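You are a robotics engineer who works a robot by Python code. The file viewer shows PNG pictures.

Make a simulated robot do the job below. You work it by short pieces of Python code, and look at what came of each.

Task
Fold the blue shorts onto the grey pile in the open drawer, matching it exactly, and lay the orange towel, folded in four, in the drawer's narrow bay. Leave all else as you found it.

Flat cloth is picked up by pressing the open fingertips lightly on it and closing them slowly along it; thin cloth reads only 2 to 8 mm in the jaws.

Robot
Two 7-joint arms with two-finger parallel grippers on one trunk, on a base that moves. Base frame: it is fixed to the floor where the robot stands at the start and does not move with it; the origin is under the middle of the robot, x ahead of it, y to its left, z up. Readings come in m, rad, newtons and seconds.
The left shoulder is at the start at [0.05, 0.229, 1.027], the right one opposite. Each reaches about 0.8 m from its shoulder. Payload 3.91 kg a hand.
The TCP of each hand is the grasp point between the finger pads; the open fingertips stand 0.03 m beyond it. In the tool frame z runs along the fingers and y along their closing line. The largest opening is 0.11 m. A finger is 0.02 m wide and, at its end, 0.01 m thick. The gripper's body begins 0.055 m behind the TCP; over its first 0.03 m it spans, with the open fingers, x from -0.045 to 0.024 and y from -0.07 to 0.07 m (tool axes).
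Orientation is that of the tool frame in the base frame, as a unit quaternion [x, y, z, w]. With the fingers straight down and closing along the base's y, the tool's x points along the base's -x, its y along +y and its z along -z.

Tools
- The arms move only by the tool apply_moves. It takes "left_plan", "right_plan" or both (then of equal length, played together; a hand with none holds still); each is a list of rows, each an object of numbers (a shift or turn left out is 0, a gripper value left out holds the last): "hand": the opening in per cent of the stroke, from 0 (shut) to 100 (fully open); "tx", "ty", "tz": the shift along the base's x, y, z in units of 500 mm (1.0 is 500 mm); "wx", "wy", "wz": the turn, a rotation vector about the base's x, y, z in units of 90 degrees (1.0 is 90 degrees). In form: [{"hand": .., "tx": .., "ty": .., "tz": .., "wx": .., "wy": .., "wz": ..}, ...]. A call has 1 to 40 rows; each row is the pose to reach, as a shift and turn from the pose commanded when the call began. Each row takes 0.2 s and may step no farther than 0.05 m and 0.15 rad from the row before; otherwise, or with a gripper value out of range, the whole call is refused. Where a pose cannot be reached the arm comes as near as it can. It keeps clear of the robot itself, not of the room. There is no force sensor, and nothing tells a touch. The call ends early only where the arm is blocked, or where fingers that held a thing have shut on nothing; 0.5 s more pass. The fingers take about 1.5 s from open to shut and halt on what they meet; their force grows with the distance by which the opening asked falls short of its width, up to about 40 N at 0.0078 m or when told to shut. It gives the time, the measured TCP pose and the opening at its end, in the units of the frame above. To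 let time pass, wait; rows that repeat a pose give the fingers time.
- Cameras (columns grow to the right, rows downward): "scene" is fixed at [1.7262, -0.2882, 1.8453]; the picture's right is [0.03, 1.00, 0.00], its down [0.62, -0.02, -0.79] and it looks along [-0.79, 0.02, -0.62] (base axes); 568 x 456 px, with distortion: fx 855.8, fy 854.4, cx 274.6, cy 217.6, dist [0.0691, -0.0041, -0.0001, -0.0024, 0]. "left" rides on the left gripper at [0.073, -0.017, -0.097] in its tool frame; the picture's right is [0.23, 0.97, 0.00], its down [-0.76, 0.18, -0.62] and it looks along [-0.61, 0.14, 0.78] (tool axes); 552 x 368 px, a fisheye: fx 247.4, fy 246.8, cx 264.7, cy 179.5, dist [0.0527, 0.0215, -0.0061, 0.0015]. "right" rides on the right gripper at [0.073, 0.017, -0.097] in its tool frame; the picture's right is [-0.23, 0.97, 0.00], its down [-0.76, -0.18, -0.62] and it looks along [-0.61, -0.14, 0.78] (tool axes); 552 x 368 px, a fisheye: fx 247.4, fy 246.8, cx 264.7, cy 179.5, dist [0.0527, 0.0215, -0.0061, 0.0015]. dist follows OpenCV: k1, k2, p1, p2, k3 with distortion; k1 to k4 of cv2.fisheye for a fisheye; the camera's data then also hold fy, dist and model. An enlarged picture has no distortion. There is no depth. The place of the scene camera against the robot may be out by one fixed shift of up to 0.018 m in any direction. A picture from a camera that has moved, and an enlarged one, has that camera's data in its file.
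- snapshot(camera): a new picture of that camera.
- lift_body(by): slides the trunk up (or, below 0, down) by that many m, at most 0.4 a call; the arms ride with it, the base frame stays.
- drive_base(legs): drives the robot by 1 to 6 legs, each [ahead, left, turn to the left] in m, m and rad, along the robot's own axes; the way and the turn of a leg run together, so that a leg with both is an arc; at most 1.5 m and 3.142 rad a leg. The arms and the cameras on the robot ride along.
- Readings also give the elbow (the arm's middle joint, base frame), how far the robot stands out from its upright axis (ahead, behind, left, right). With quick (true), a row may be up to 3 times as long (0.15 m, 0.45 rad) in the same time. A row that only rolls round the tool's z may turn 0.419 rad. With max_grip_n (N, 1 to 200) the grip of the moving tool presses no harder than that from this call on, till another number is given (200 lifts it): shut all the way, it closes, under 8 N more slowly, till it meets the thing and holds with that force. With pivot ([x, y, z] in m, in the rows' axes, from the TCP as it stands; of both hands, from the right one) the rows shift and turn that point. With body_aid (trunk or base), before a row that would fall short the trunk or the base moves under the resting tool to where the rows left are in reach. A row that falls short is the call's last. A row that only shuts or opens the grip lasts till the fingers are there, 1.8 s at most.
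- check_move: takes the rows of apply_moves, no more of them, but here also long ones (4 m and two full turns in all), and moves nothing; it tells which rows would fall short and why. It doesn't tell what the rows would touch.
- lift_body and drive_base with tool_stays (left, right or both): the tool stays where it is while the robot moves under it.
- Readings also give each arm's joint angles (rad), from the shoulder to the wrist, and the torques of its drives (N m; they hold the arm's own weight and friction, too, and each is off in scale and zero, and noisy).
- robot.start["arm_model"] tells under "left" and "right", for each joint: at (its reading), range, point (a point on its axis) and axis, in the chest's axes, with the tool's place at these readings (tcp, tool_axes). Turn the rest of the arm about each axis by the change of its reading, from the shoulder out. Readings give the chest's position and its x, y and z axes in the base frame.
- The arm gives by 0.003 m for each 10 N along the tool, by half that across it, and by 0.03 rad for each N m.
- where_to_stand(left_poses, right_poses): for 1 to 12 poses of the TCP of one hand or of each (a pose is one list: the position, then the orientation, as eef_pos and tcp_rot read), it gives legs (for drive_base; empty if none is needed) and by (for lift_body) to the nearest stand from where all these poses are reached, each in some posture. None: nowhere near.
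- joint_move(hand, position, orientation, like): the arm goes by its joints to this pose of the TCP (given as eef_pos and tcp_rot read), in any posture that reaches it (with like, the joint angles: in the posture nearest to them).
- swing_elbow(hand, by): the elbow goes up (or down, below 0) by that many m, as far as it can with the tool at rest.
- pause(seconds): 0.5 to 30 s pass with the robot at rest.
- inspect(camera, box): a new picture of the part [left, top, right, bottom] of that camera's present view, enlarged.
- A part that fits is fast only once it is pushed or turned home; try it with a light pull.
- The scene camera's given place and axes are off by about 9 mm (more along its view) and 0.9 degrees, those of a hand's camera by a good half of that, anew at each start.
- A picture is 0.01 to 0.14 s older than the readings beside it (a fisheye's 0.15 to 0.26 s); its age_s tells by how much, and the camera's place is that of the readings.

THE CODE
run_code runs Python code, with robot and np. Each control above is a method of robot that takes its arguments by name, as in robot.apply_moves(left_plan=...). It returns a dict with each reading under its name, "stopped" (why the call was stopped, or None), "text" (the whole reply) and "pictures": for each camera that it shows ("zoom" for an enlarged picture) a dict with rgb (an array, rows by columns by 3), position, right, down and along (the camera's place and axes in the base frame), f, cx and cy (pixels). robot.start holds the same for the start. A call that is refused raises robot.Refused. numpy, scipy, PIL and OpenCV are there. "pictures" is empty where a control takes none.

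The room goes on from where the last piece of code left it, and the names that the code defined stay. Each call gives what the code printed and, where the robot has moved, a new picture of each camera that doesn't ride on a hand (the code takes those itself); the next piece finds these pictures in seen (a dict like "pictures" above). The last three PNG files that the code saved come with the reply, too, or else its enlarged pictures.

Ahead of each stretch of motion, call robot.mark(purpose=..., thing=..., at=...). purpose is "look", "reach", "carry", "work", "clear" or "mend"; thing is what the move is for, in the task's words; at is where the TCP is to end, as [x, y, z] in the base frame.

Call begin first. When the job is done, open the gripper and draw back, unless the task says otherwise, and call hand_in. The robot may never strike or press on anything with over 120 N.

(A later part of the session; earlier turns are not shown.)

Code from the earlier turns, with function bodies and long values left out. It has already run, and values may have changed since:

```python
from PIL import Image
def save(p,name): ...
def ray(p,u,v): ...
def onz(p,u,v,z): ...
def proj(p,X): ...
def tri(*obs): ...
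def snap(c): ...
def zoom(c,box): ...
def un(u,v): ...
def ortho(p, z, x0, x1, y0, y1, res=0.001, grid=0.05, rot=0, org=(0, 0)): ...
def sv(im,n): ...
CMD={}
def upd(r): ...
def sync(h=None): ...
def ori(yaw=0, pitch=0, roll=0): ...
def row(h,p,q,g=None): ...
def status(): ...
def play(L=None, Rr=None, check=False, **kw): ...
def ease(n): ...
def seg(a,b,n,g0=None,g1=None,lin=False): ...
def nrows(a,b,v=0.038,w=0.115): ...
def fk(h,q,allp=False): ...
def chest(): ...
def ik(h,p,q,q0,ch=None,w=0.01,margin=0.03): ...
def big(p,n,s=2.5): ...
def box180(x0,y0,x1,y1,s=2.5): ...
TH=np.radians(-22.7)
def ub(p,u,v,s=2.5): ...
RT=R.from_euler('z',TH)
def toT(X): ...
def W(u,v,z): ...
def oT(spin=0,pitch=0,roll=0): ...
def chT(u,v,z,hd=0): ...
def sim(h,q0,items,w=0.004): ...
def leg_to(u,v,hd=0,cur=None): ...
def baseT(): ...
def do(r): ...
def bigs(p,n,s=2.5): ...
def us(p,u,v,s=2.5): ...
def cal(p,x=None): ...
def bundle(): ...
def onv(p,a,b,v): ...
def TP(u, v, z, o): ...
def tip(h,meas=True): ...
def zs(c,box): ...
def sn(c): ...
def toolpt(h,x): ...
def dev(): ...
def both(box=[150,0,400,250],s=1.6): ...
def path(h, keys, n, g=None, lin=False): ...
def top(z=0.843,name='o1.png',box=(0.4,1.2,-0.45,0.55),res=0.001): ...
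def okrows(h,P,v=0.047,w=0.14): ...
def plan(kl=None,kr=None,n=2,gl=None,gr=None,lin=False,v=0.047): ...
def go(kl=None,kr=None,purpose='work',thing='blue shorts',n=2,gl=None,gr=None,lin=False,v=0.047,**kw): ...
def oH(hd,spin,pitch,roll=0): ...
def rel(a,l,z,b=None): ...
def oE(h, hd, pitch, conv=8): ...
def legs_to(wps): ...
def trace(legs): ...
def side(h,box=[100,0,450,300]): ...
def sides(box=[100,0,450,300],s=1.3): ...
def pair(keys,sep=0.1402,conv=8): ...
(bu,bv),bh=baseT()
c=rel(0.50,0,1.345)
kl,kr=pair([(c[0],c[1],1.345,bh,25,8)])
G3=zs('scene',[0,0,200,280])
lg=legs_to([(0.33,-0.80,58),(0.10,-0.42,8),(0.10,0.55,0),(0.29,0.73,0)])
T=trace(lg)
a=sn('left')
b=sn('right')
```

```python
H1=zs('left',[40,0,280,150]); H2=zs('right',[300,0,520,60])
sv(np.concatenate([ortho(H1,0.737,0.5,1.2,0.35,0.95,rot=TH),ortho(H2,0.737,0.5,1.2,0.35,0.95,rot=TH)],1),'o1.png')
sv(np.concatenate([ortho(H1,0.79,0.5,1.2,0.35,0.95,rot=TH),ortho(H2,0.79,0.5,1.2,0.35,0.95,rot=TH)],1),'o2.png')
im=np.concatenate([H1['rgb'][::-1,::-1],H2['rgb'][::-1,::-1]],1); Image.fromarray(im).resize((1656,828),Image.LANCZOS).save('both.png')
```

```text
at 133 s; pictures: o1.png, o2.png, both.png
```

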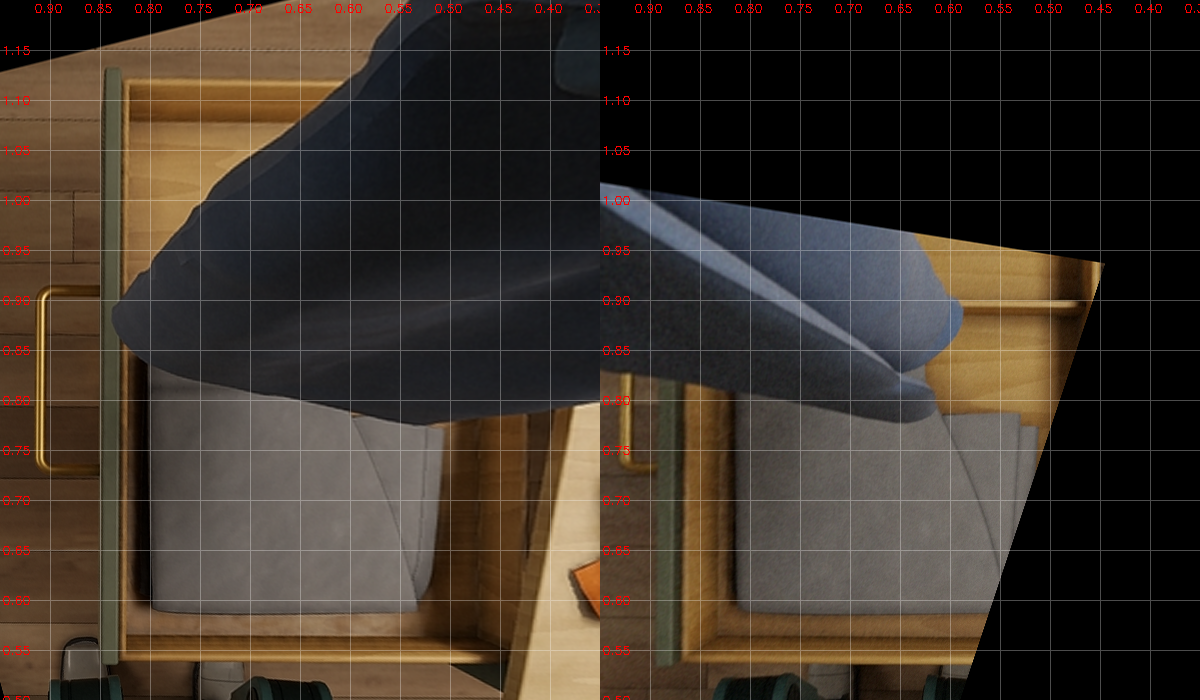

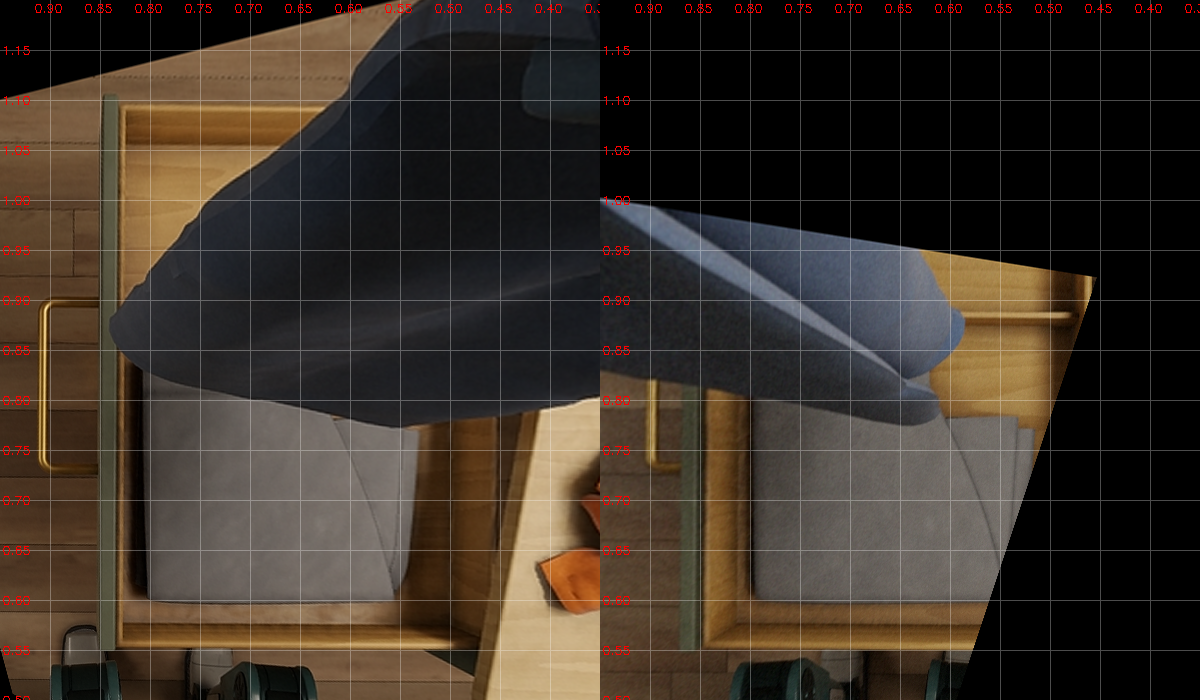

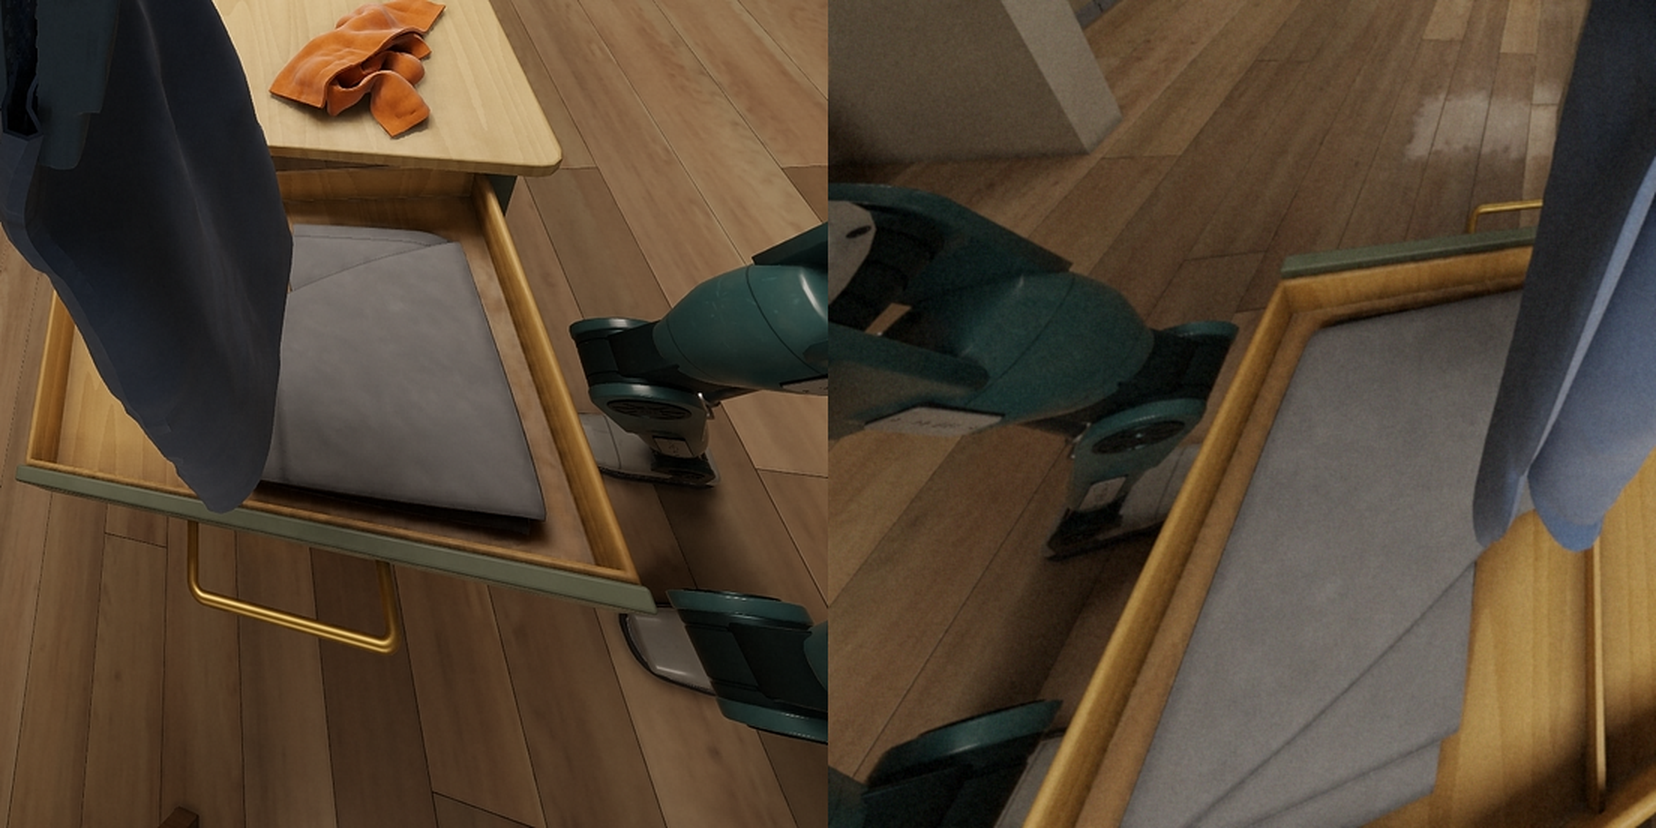

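```python
kl,kr=pair([(0.92,0.705,1.30,0,33,7),(0.965,0.70,1.205,0,38,5)]); go(kl,kr,'carry',v=0.04); dev()
def look2(boxl=[40,0,300,150],boxr=[280,0,520,100],s=1.5):
    a=zs('left',boxl); b=zs('right',boxr)
    im=np.concatenate([np.rot90(a['rgb'],1),np.rot90(b['rgb'],-1)],1); Image.fromarray(im).resize((int(1104*s),int(552*s)),Image.LANCZOS).save('both.png'); return a,b
a,b=look2([0,0,260,150],[300,0,552,100])
```

```text
left tip [0.9645 0.7692 1.211 ] cmd [0.965  0.7698 1.2111] dev [-0.0005 -0.0006 -0.0001] gap 0.0052 tq [16.36, 0.9, 6.05, -2.77, -0.88, 0.08, 0.07]
right tip [0.965  0.6306 1.1977] cmd [0.965  0.6302 1.1989] dev [ 0.      0.0004 -0.0012] gap 0.0064 tq [21.35, 1.2, 9.65, -2.6, -0.88, 0.5, -0.02]
at 136 s; pictures: scene, both.png
```

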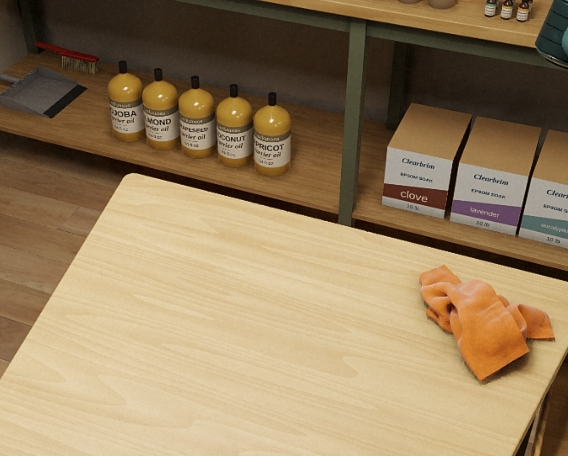

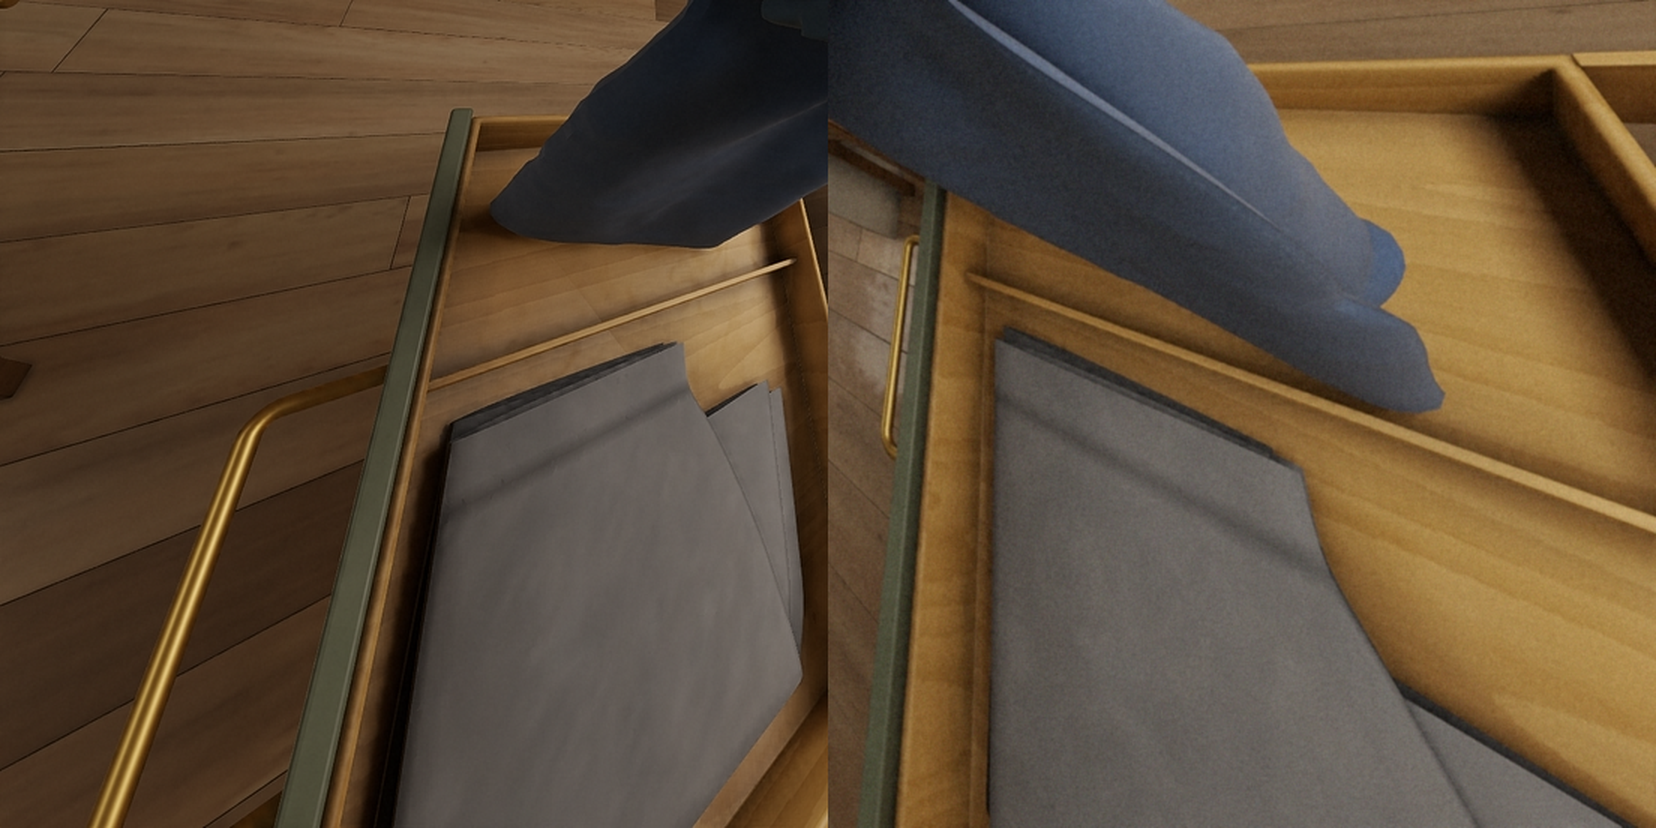

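```python
def pl(p,x,y,s=1.5): x=(x+0.5)/s-0.5; y=(y+0.5)/s-0.5; return (p,551-y,x)
def pr(p,x,y,s=1.5): x=(x+0.5)/s-0.5-552; y=(y+0.5)/s-0.5; return (p,y,551-x)
for nm,l,r in [('waist right',(683,343),(1300,466)),('waist left',(452,432),(996,341)),('cross',(707,416),(1396,682)),('div left',(430,385),(968,275))]:
    X,e=tri(pl(a,*l),pr(b,*r)); print(nm,toT(X),e,toT(onz(*pl(a,*l),0.737)),toT(onz(*pr(b,*r),0.737)))
sv(np.concatenate([ortho(a,0.737,0.5,1.2,0.35,0.95,rot=TH),ortho(b,0.737,0.5,1.2,0.35,0.95,rot=TH)],1),'o1.png')
PILE=(a,b)
```

```text
waist right [0.8568 0.6198 0.7522] [0.0038, 0.0038] [0.8522 0.6135 0.737 ] [0.86   0.6222 0.737 ]
waist left [0.8578 0.8018 0.7557] [0.0026, 0.0026] [0.8597 0.8003 0.737 ] [0.8543 0.8116 0.737 ]
cross [0.7916 0.6043 0.7588] [0.0026, 0.0026] [0.7852 0.5942 0.737 ] [0.7907 0.6072 0.737 ]
div left [0.8956 0.8208 0.7739] [0.0015, 0.0015] [0.895  0.8189 0.737 ] [0.8984 0.8419 0.737 ]
at 136 s; pictures: o1.png
```

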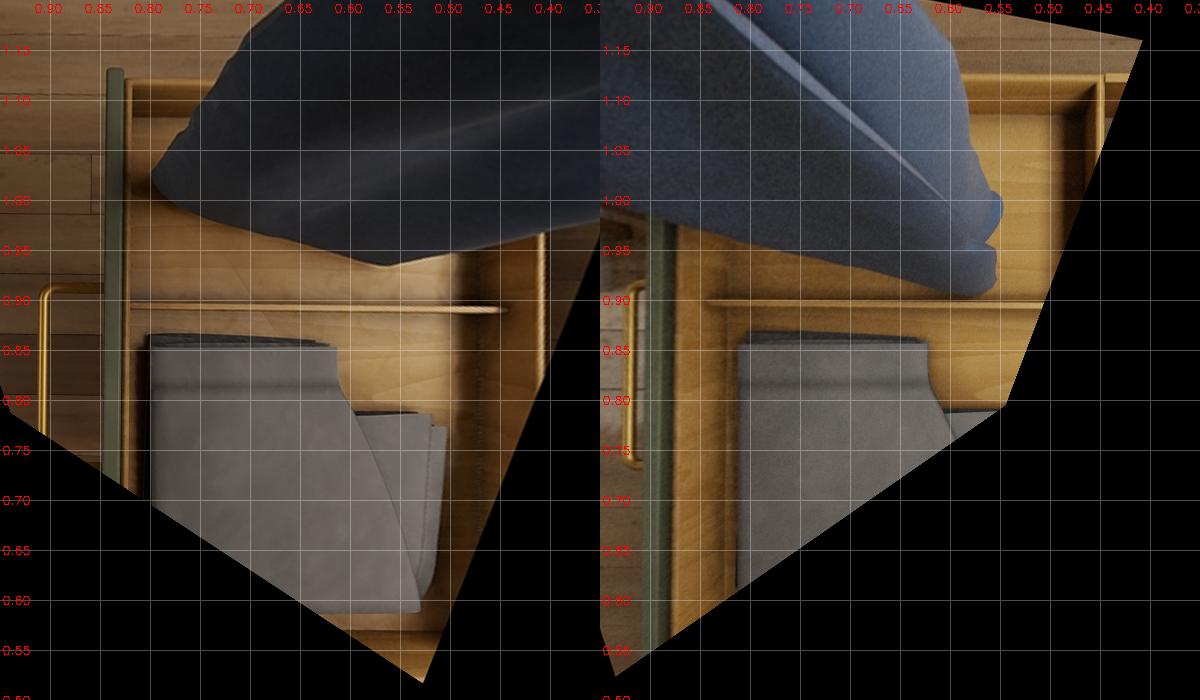

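```python
kl,kr=pair([(0.955,0.704,1.165,0,38,3),(0.89,0.708,1.115,0,38,1),(0.81,0.708,1.055,0,35,0),(0.73,0.708,1.01,0,30,0)]); go(kl,kr,'carry',v=0.028); dev()
a,b=look2([0,0,330,230],[230,0,552,200])
```

```text
left tip [0.7294 0.7778 1.0106] cmd [0.73   0.7781 1.01  ] dev [-0.0006 -0.0003  0.0006] gap 0.0052 tq [12.68, 0.83, 5.55, -0.63, -0.42, -0.37, -0.08]
right tip [0.7291 0.6384 1.01  ] cmd [0.73   0.6379 1.01  ] dev [-0.0009  0.0005  0.    ] gap 0.0062 tq [14.42, -0.49, 7.78, -0.67, -0.45, -0.5, -0.08]
at 144 s; pictures: scene, both.png
```

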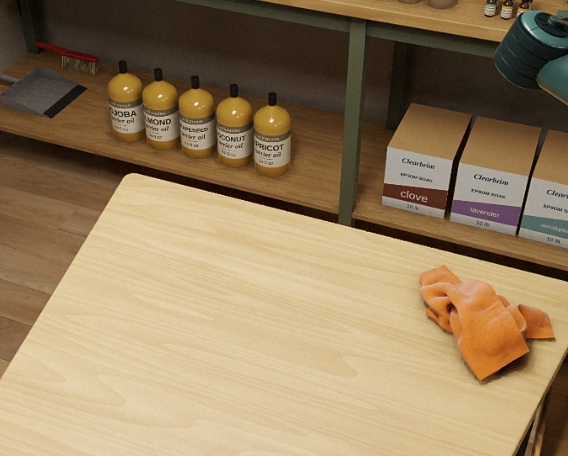

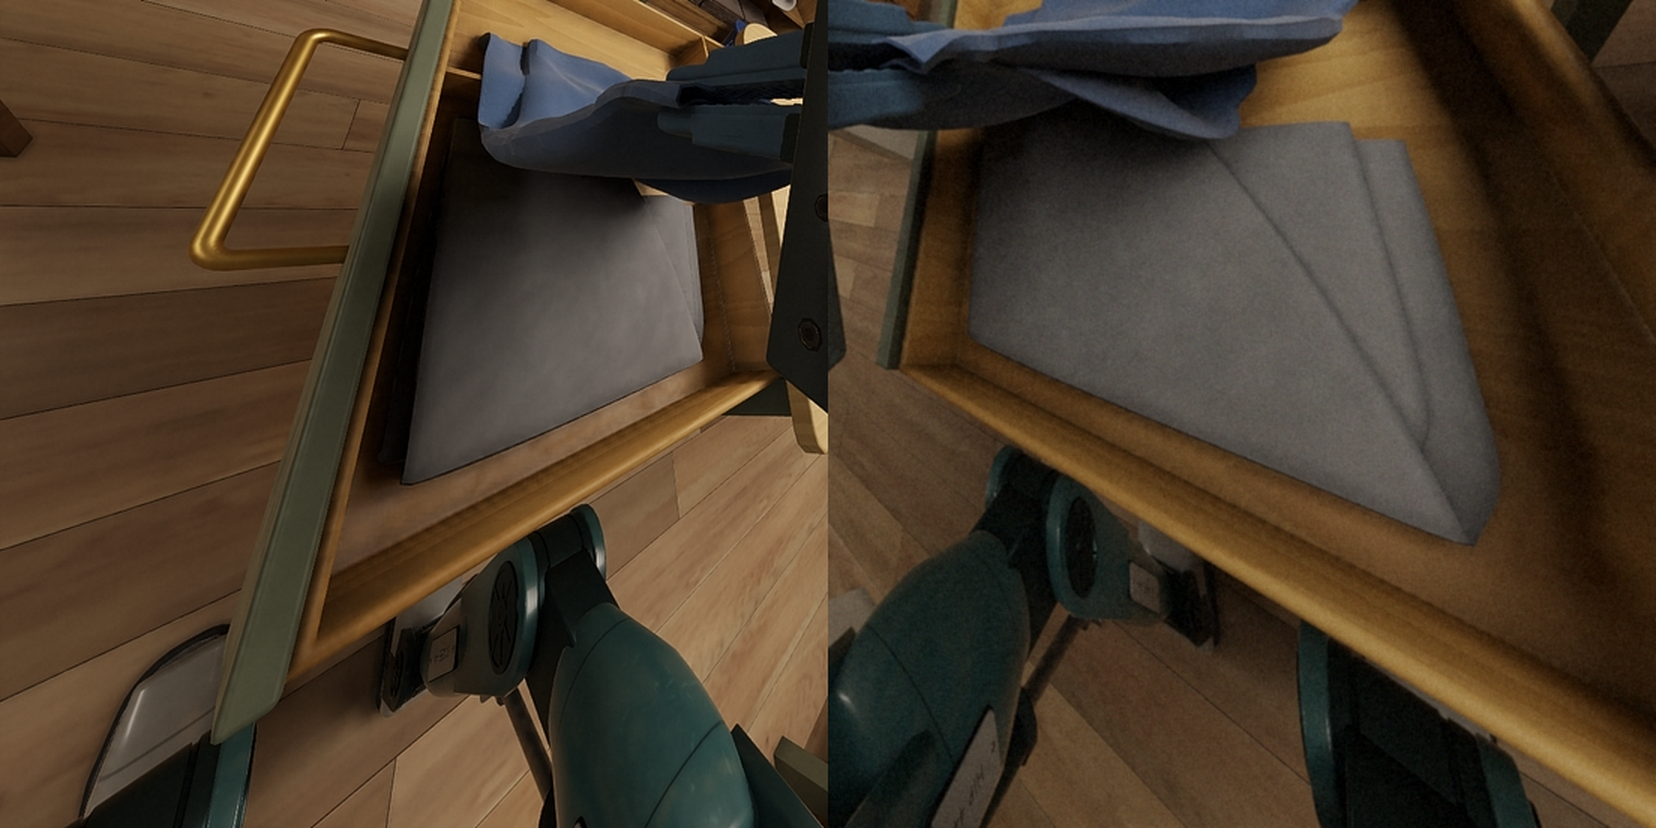

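```python
a,b=look2([200,0,440,160],[120,0,360,160])
```

```text
at 144 s; pictures: both.png
```

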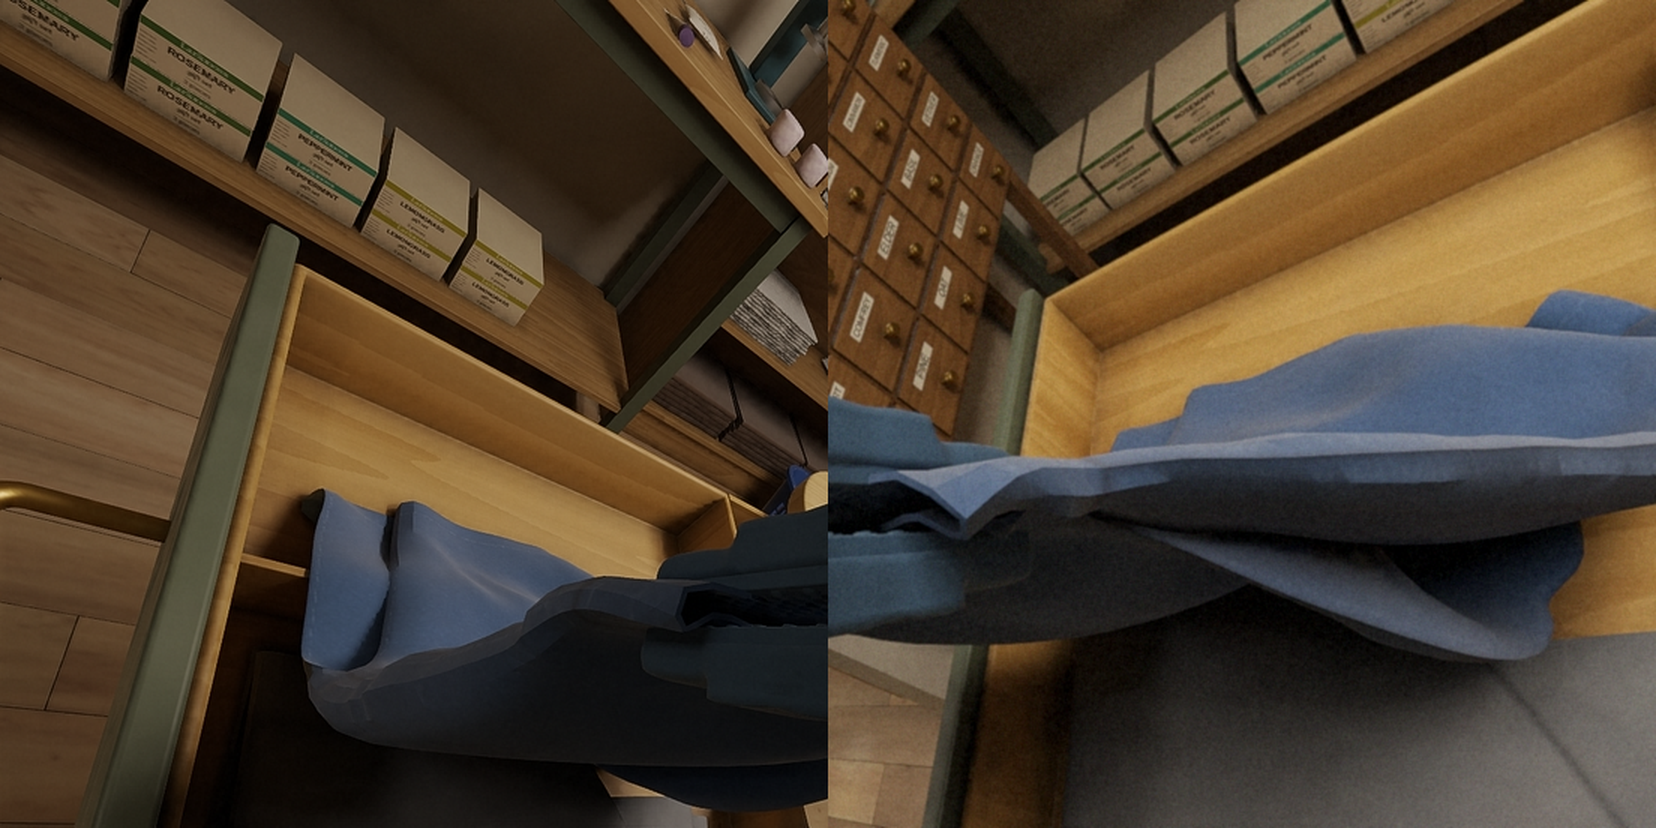

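```python
b=zs('right',[170,0,400,20]); 
b2=zs('right',[60,0,500,120])
im=np.concatenate([np.rot90(b['rgb'],-1),np.rot90(b2['rgb'],-1)],1); Image.fromarray(im).resize((1656,828),Image.LANCZOS).save('both.png')
sv(np.concatenate([ortho(a,0.755,0.5,1.2,0.35,0.95,rot=TH),ortho(b2,0.755,0.5,1.2,0.35,0.95,rot=TH)],1),'o1.png')
```

```text
at 144 s; pictures: both.png, o1.png
```

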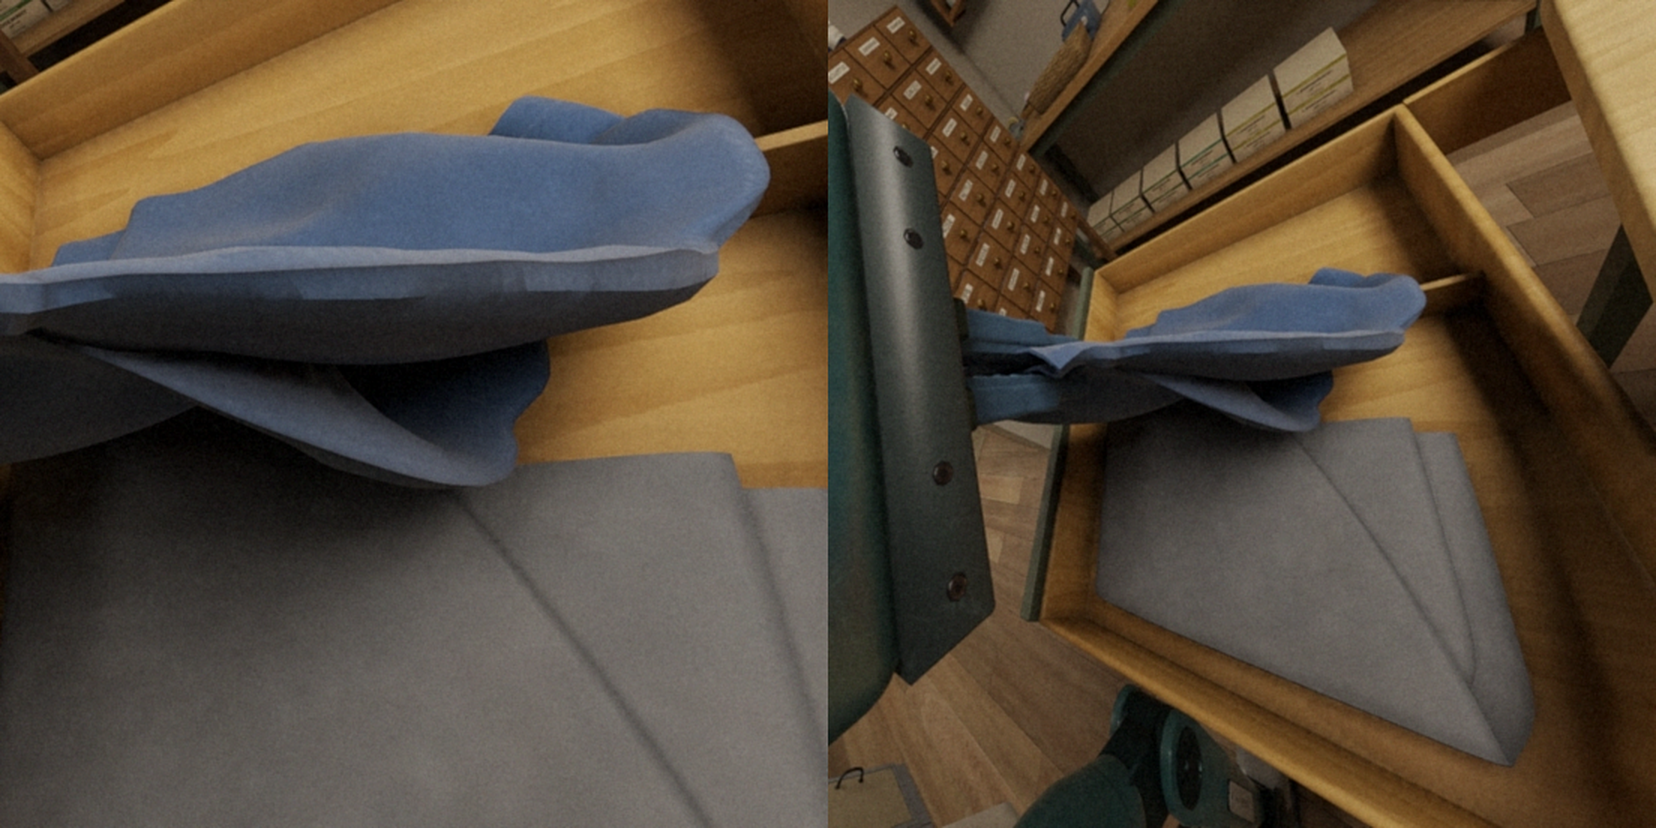

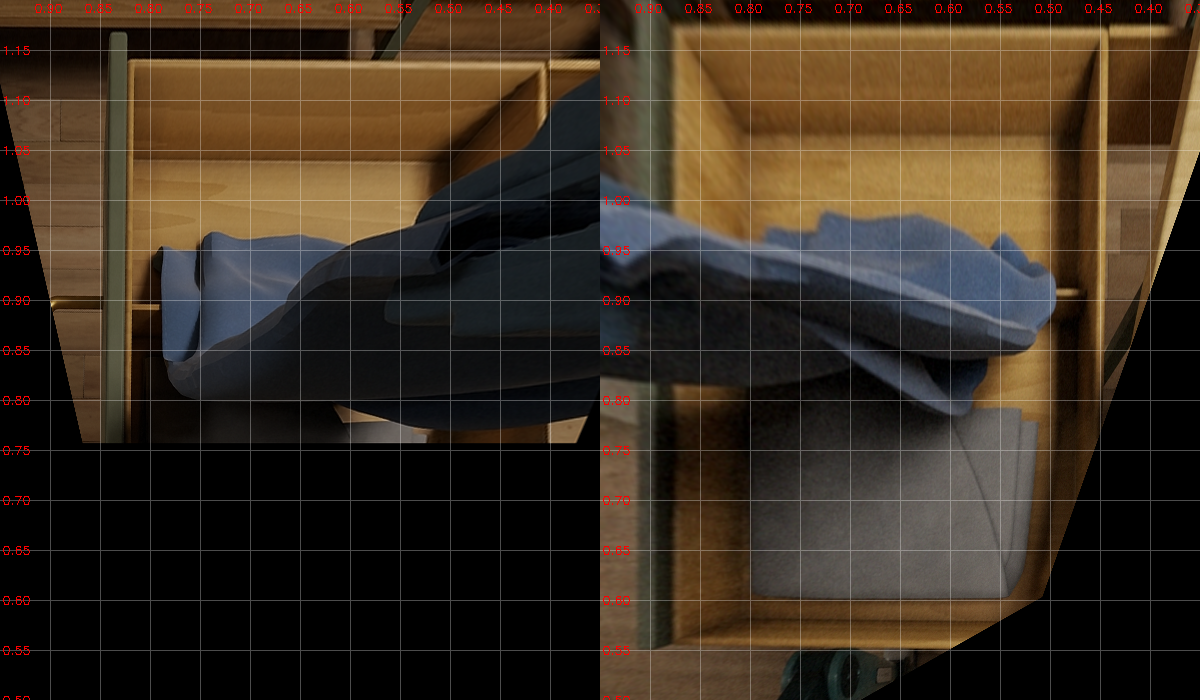

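```python
kl,kr=pair([(0.69,0.70,0.975,0,25,3),(0.645,0.706,0.965,0,20,3),(0.60,0.712,0.965,0,12,2)]); go(kl,kr,'carry',v=0.025); dev()
a=zs('left',[150,0,420,100]); b=zs('right',[130,0,400,60])
im=np.concatenate([np.rot90(a['rgb'],1),np.rot90(b['rgb'],-1)],1); Image.fromarray(im).resize((1656,828),Image.LANCZOS).save('both.png')
sv(np.concatenate([ortho(a,0.745,0.5,1.2,0.35,0.95,rot=TH),ortho(b,0.745,0.5,1.2,0.35,0.95,rot=TH)],1),'o1.png')
```

```text
left tip [0.5992 0.7817 0.9679] cmd [0.6    0.7821 0.9674] dev [-0.0008 -0.0004  0.0005] gap 0.0052 tq [10.21, -0.65, 4.76, 0.42, -0.1, -0.58, -0.01]
right tip [0.5994 0.6421 0.9627] cmd [0.6    0.6419 0.9626] dev [-0.0006  0.0002  0.0001] gap 0.0064 tq [12.9, 0.09, 6.08, 0.88, 0.17, -0.46, -0.01]
at 146 s; pictures: scene, both.png, o1.png
```

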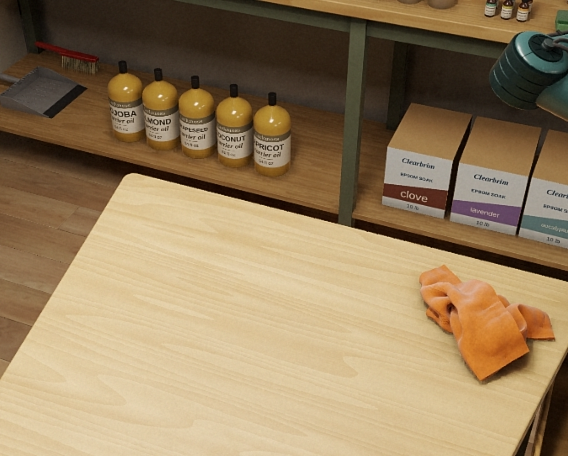

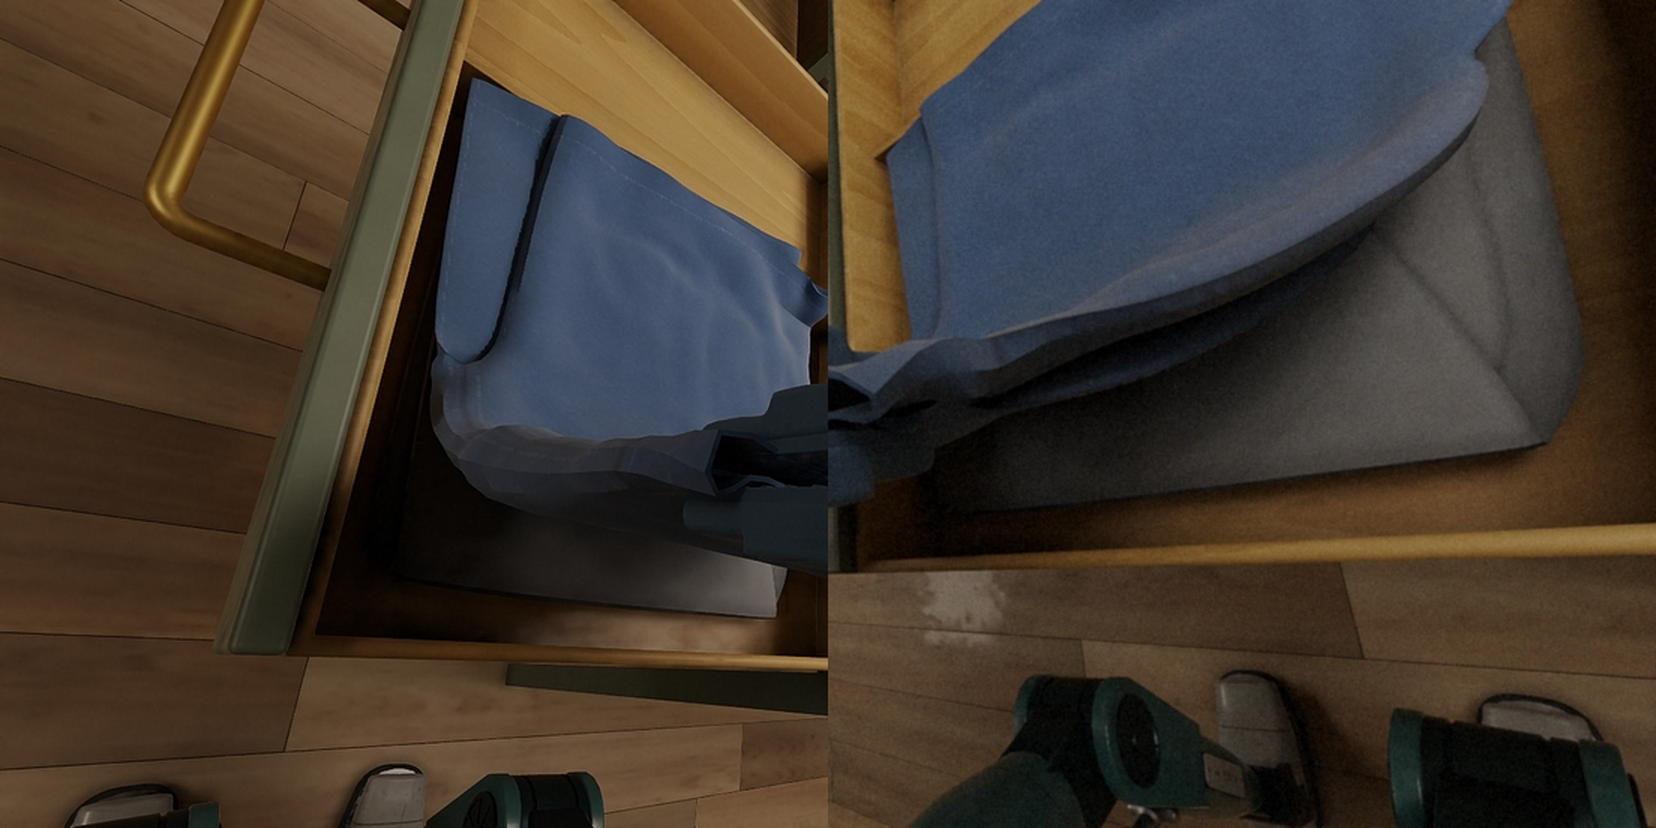

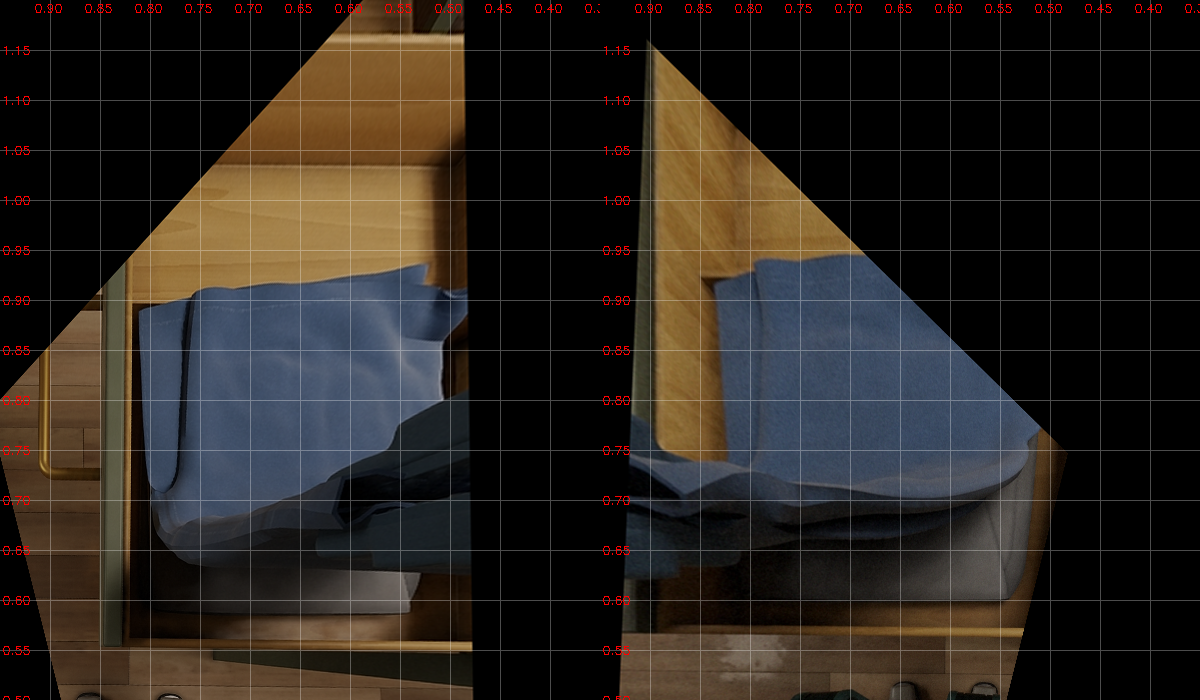

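```python
a=zs('left',[290,40,420,170]); b=zs('right',[60,0,300,10])
im=np.concatenate([np.rot90(a['rgb'],1),np.rot90(b['rgb'],-1)],1); Image.fromarray(im).resize((1656,828),Image.LANCZOS).save('both.png')
sv(np.concatenate([ortho(a,0.75,0.5,1.2,0.35,0.95,rot=TH),ortho(b,0.75,0.5,1.2,0.35,0.95,rot=TH)],1),'o1.png')
```

```text
at 146 s; pictures: both.png, o1.png
```

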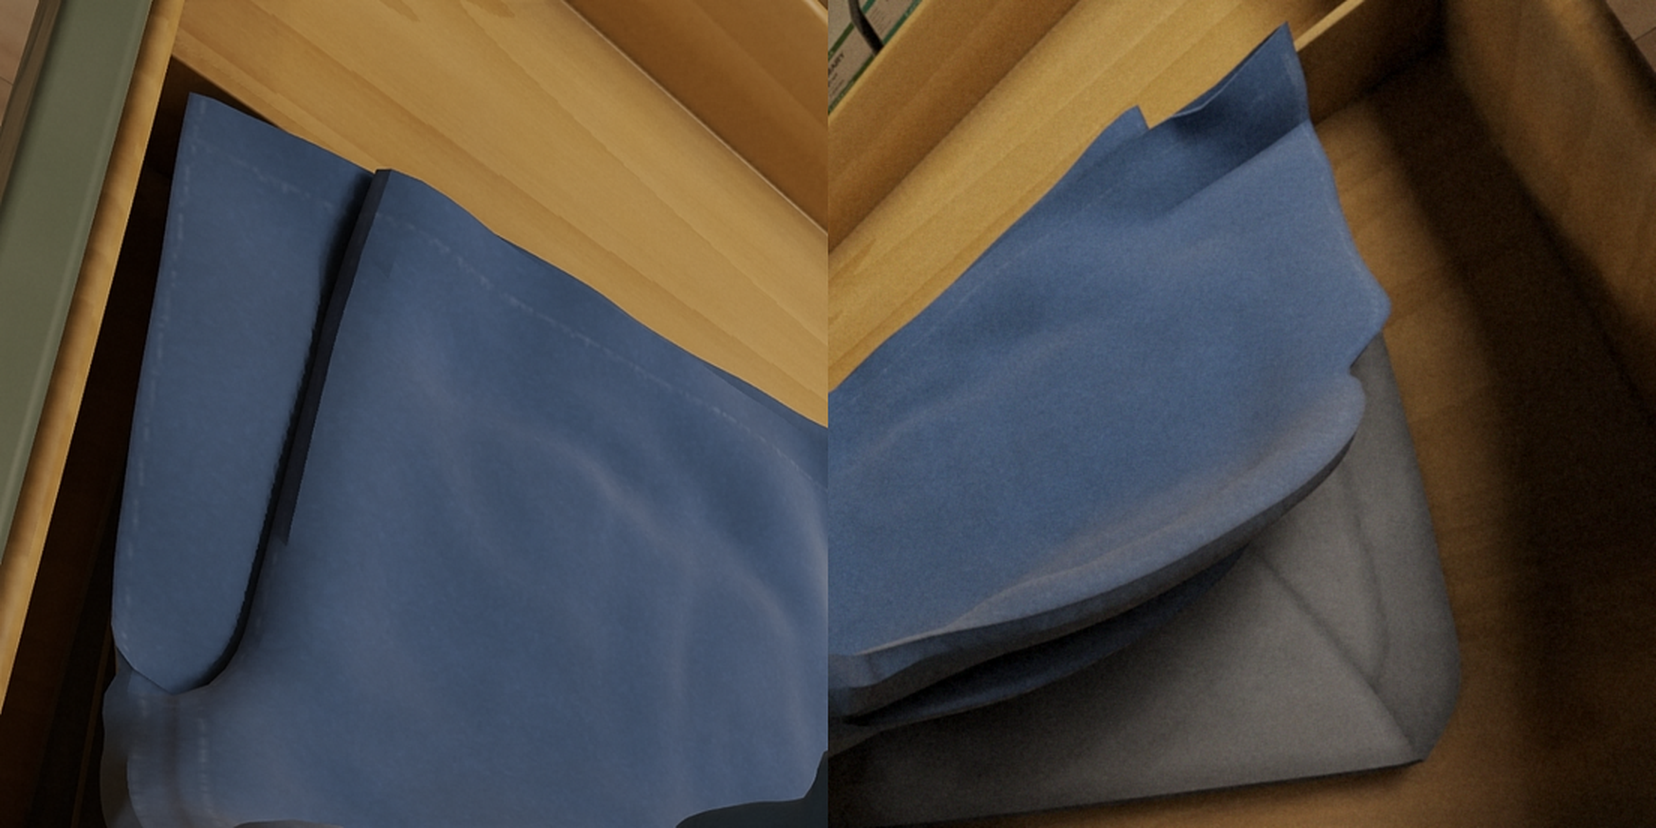

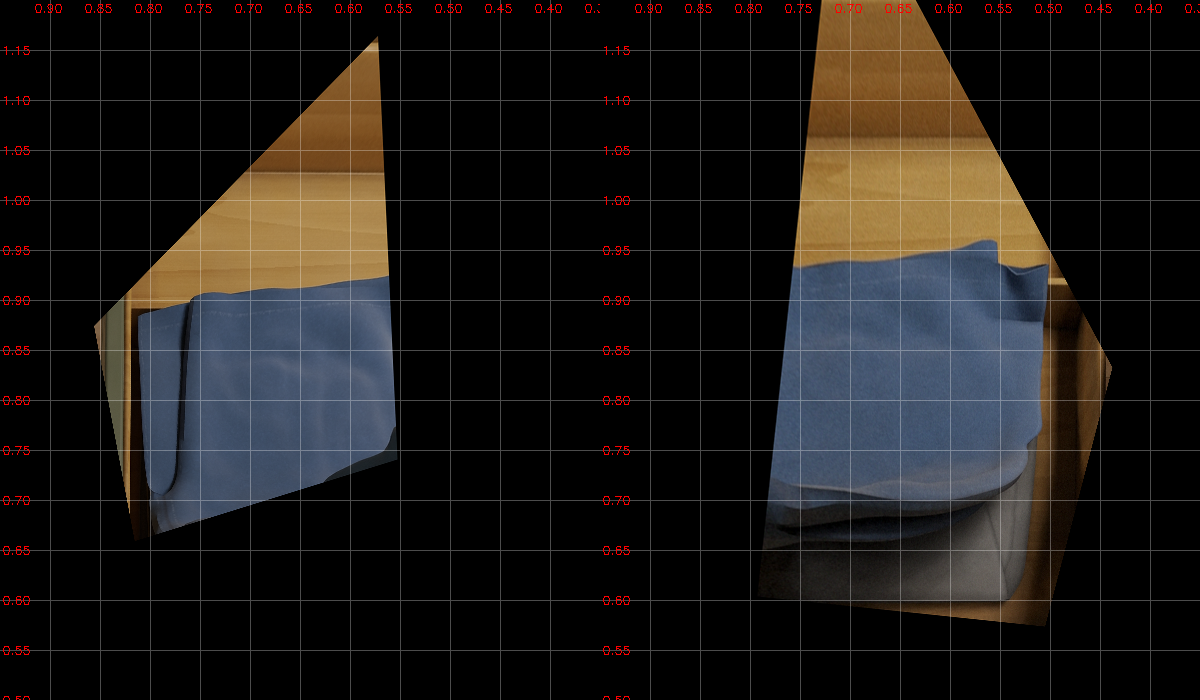

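```python
oHold=CMD['left'][1]; tHold=tip('left',False)
ax=RT.inv().apply(oHold.apply([0,0,1]))
go([(*tHold,oHold),(*(tHold-0.02*ax),oHold),(*(tHold-0.06*ax),oHold)],None,'mend',n=5,gl=[0,35,45,50],lin=True); dev()
a=zs('left',[130,0,430,260]); Image.fromarray(np.rot90(a['rgb'],1)).resize((1104,1104),Image.LANCZOS).save('l.png')
```

```text
left tip [0.5872 0.7884 1.0257] cmd [0.5876 0.7884 1.0258] dev [-0.0004  0.     -0.0001] gap 0.055 tq [9.75, -0.27, 4.77, -1.19, -0.23, 0.07, -0.08]
right tip [0.5998 0.6416 0.9623] cmd [0.6    0.6419 0.9626] dev [-0.0002 -0.0003 -0.0003] gap 0.0064 tq [13.05, -0.03, 7.37, 1.33, -0.2, 0.25, -0.02]
at 149 s; pictures: scene, l.png
```

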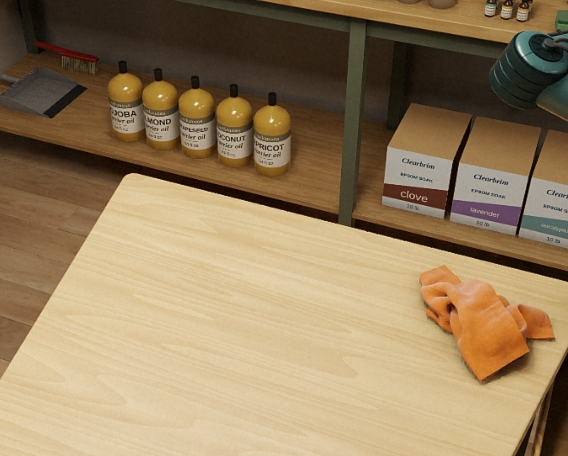

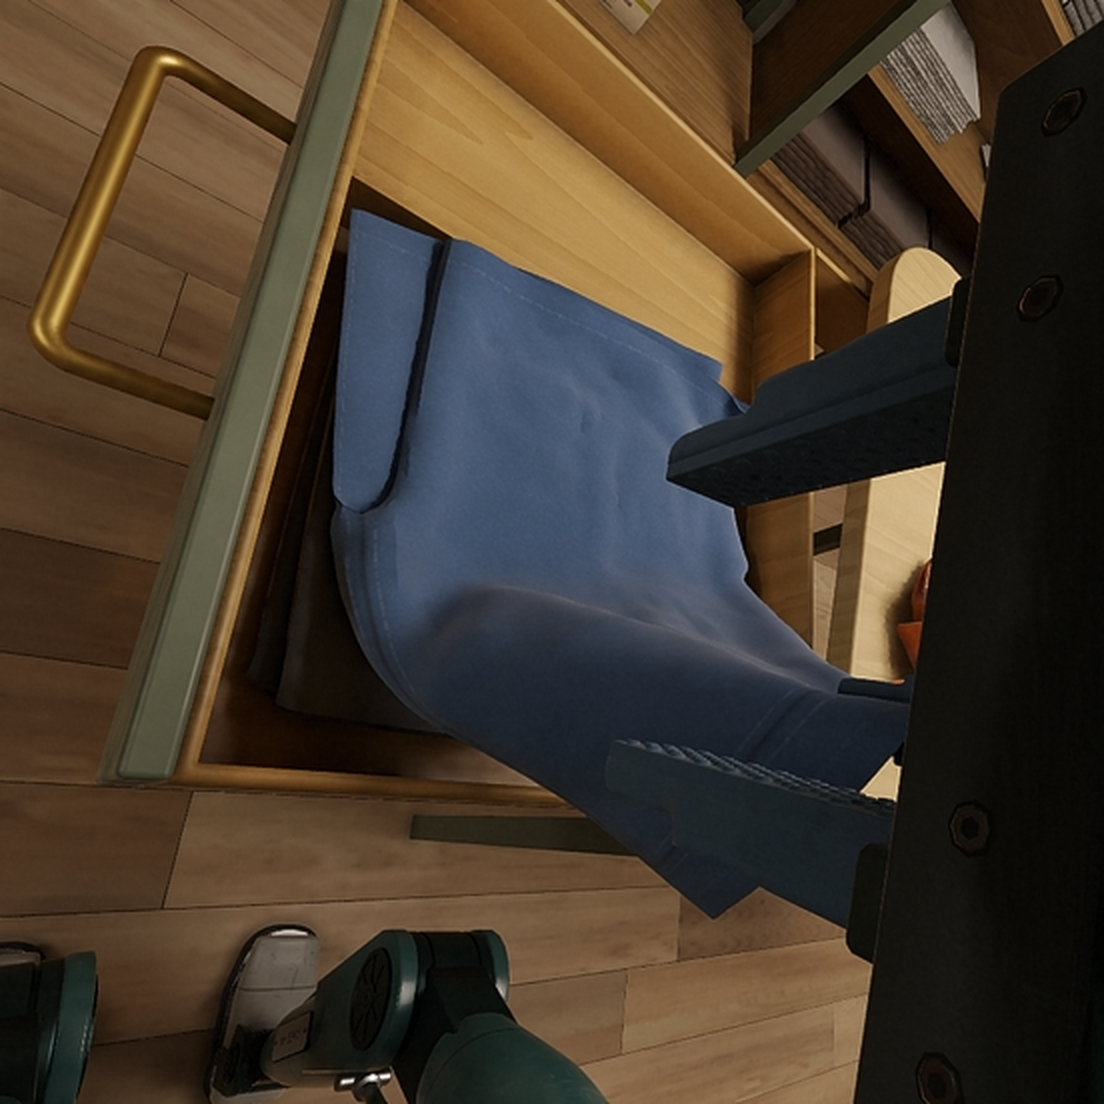

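```python
oA=oT(0,8)
go([(0.70,0.81,1.0,oT(-55,10)),(0.81,0.78,0.90,oT(-15,9)),(0.835,0.756,0.79,oA)],None,'mend',gl=[50,75]); dev()
a=zs('left',[130,0,430,260]); big(a,'l.png',2); sv(ortho(a,0.747,0.7,1.0,0.55,0.9,rot=TH,res=0.0005),'o1.png')
```

```text
left tip [0.8342 0.7556 0.7899] cmd [0.835 0.756 0.79 ] dev [-0.0008 -0.0004 -0.0001] gap 0.081 tq [15.88, -1.22, 5.11, 0.14, -0.18, 0.08, 0.05]
right tip [0.5998 0.6416 0.9624] cmd [0.6    0.6419 0.9626] dev [-0.0002 -0.0003 -0.0002] gap 0.0064 tq [12.96, 0.15, 7.1, 1.08, -0.21, 0.26, 0.02]
at 156 s; pictures: scene, l.png, o1.png
```

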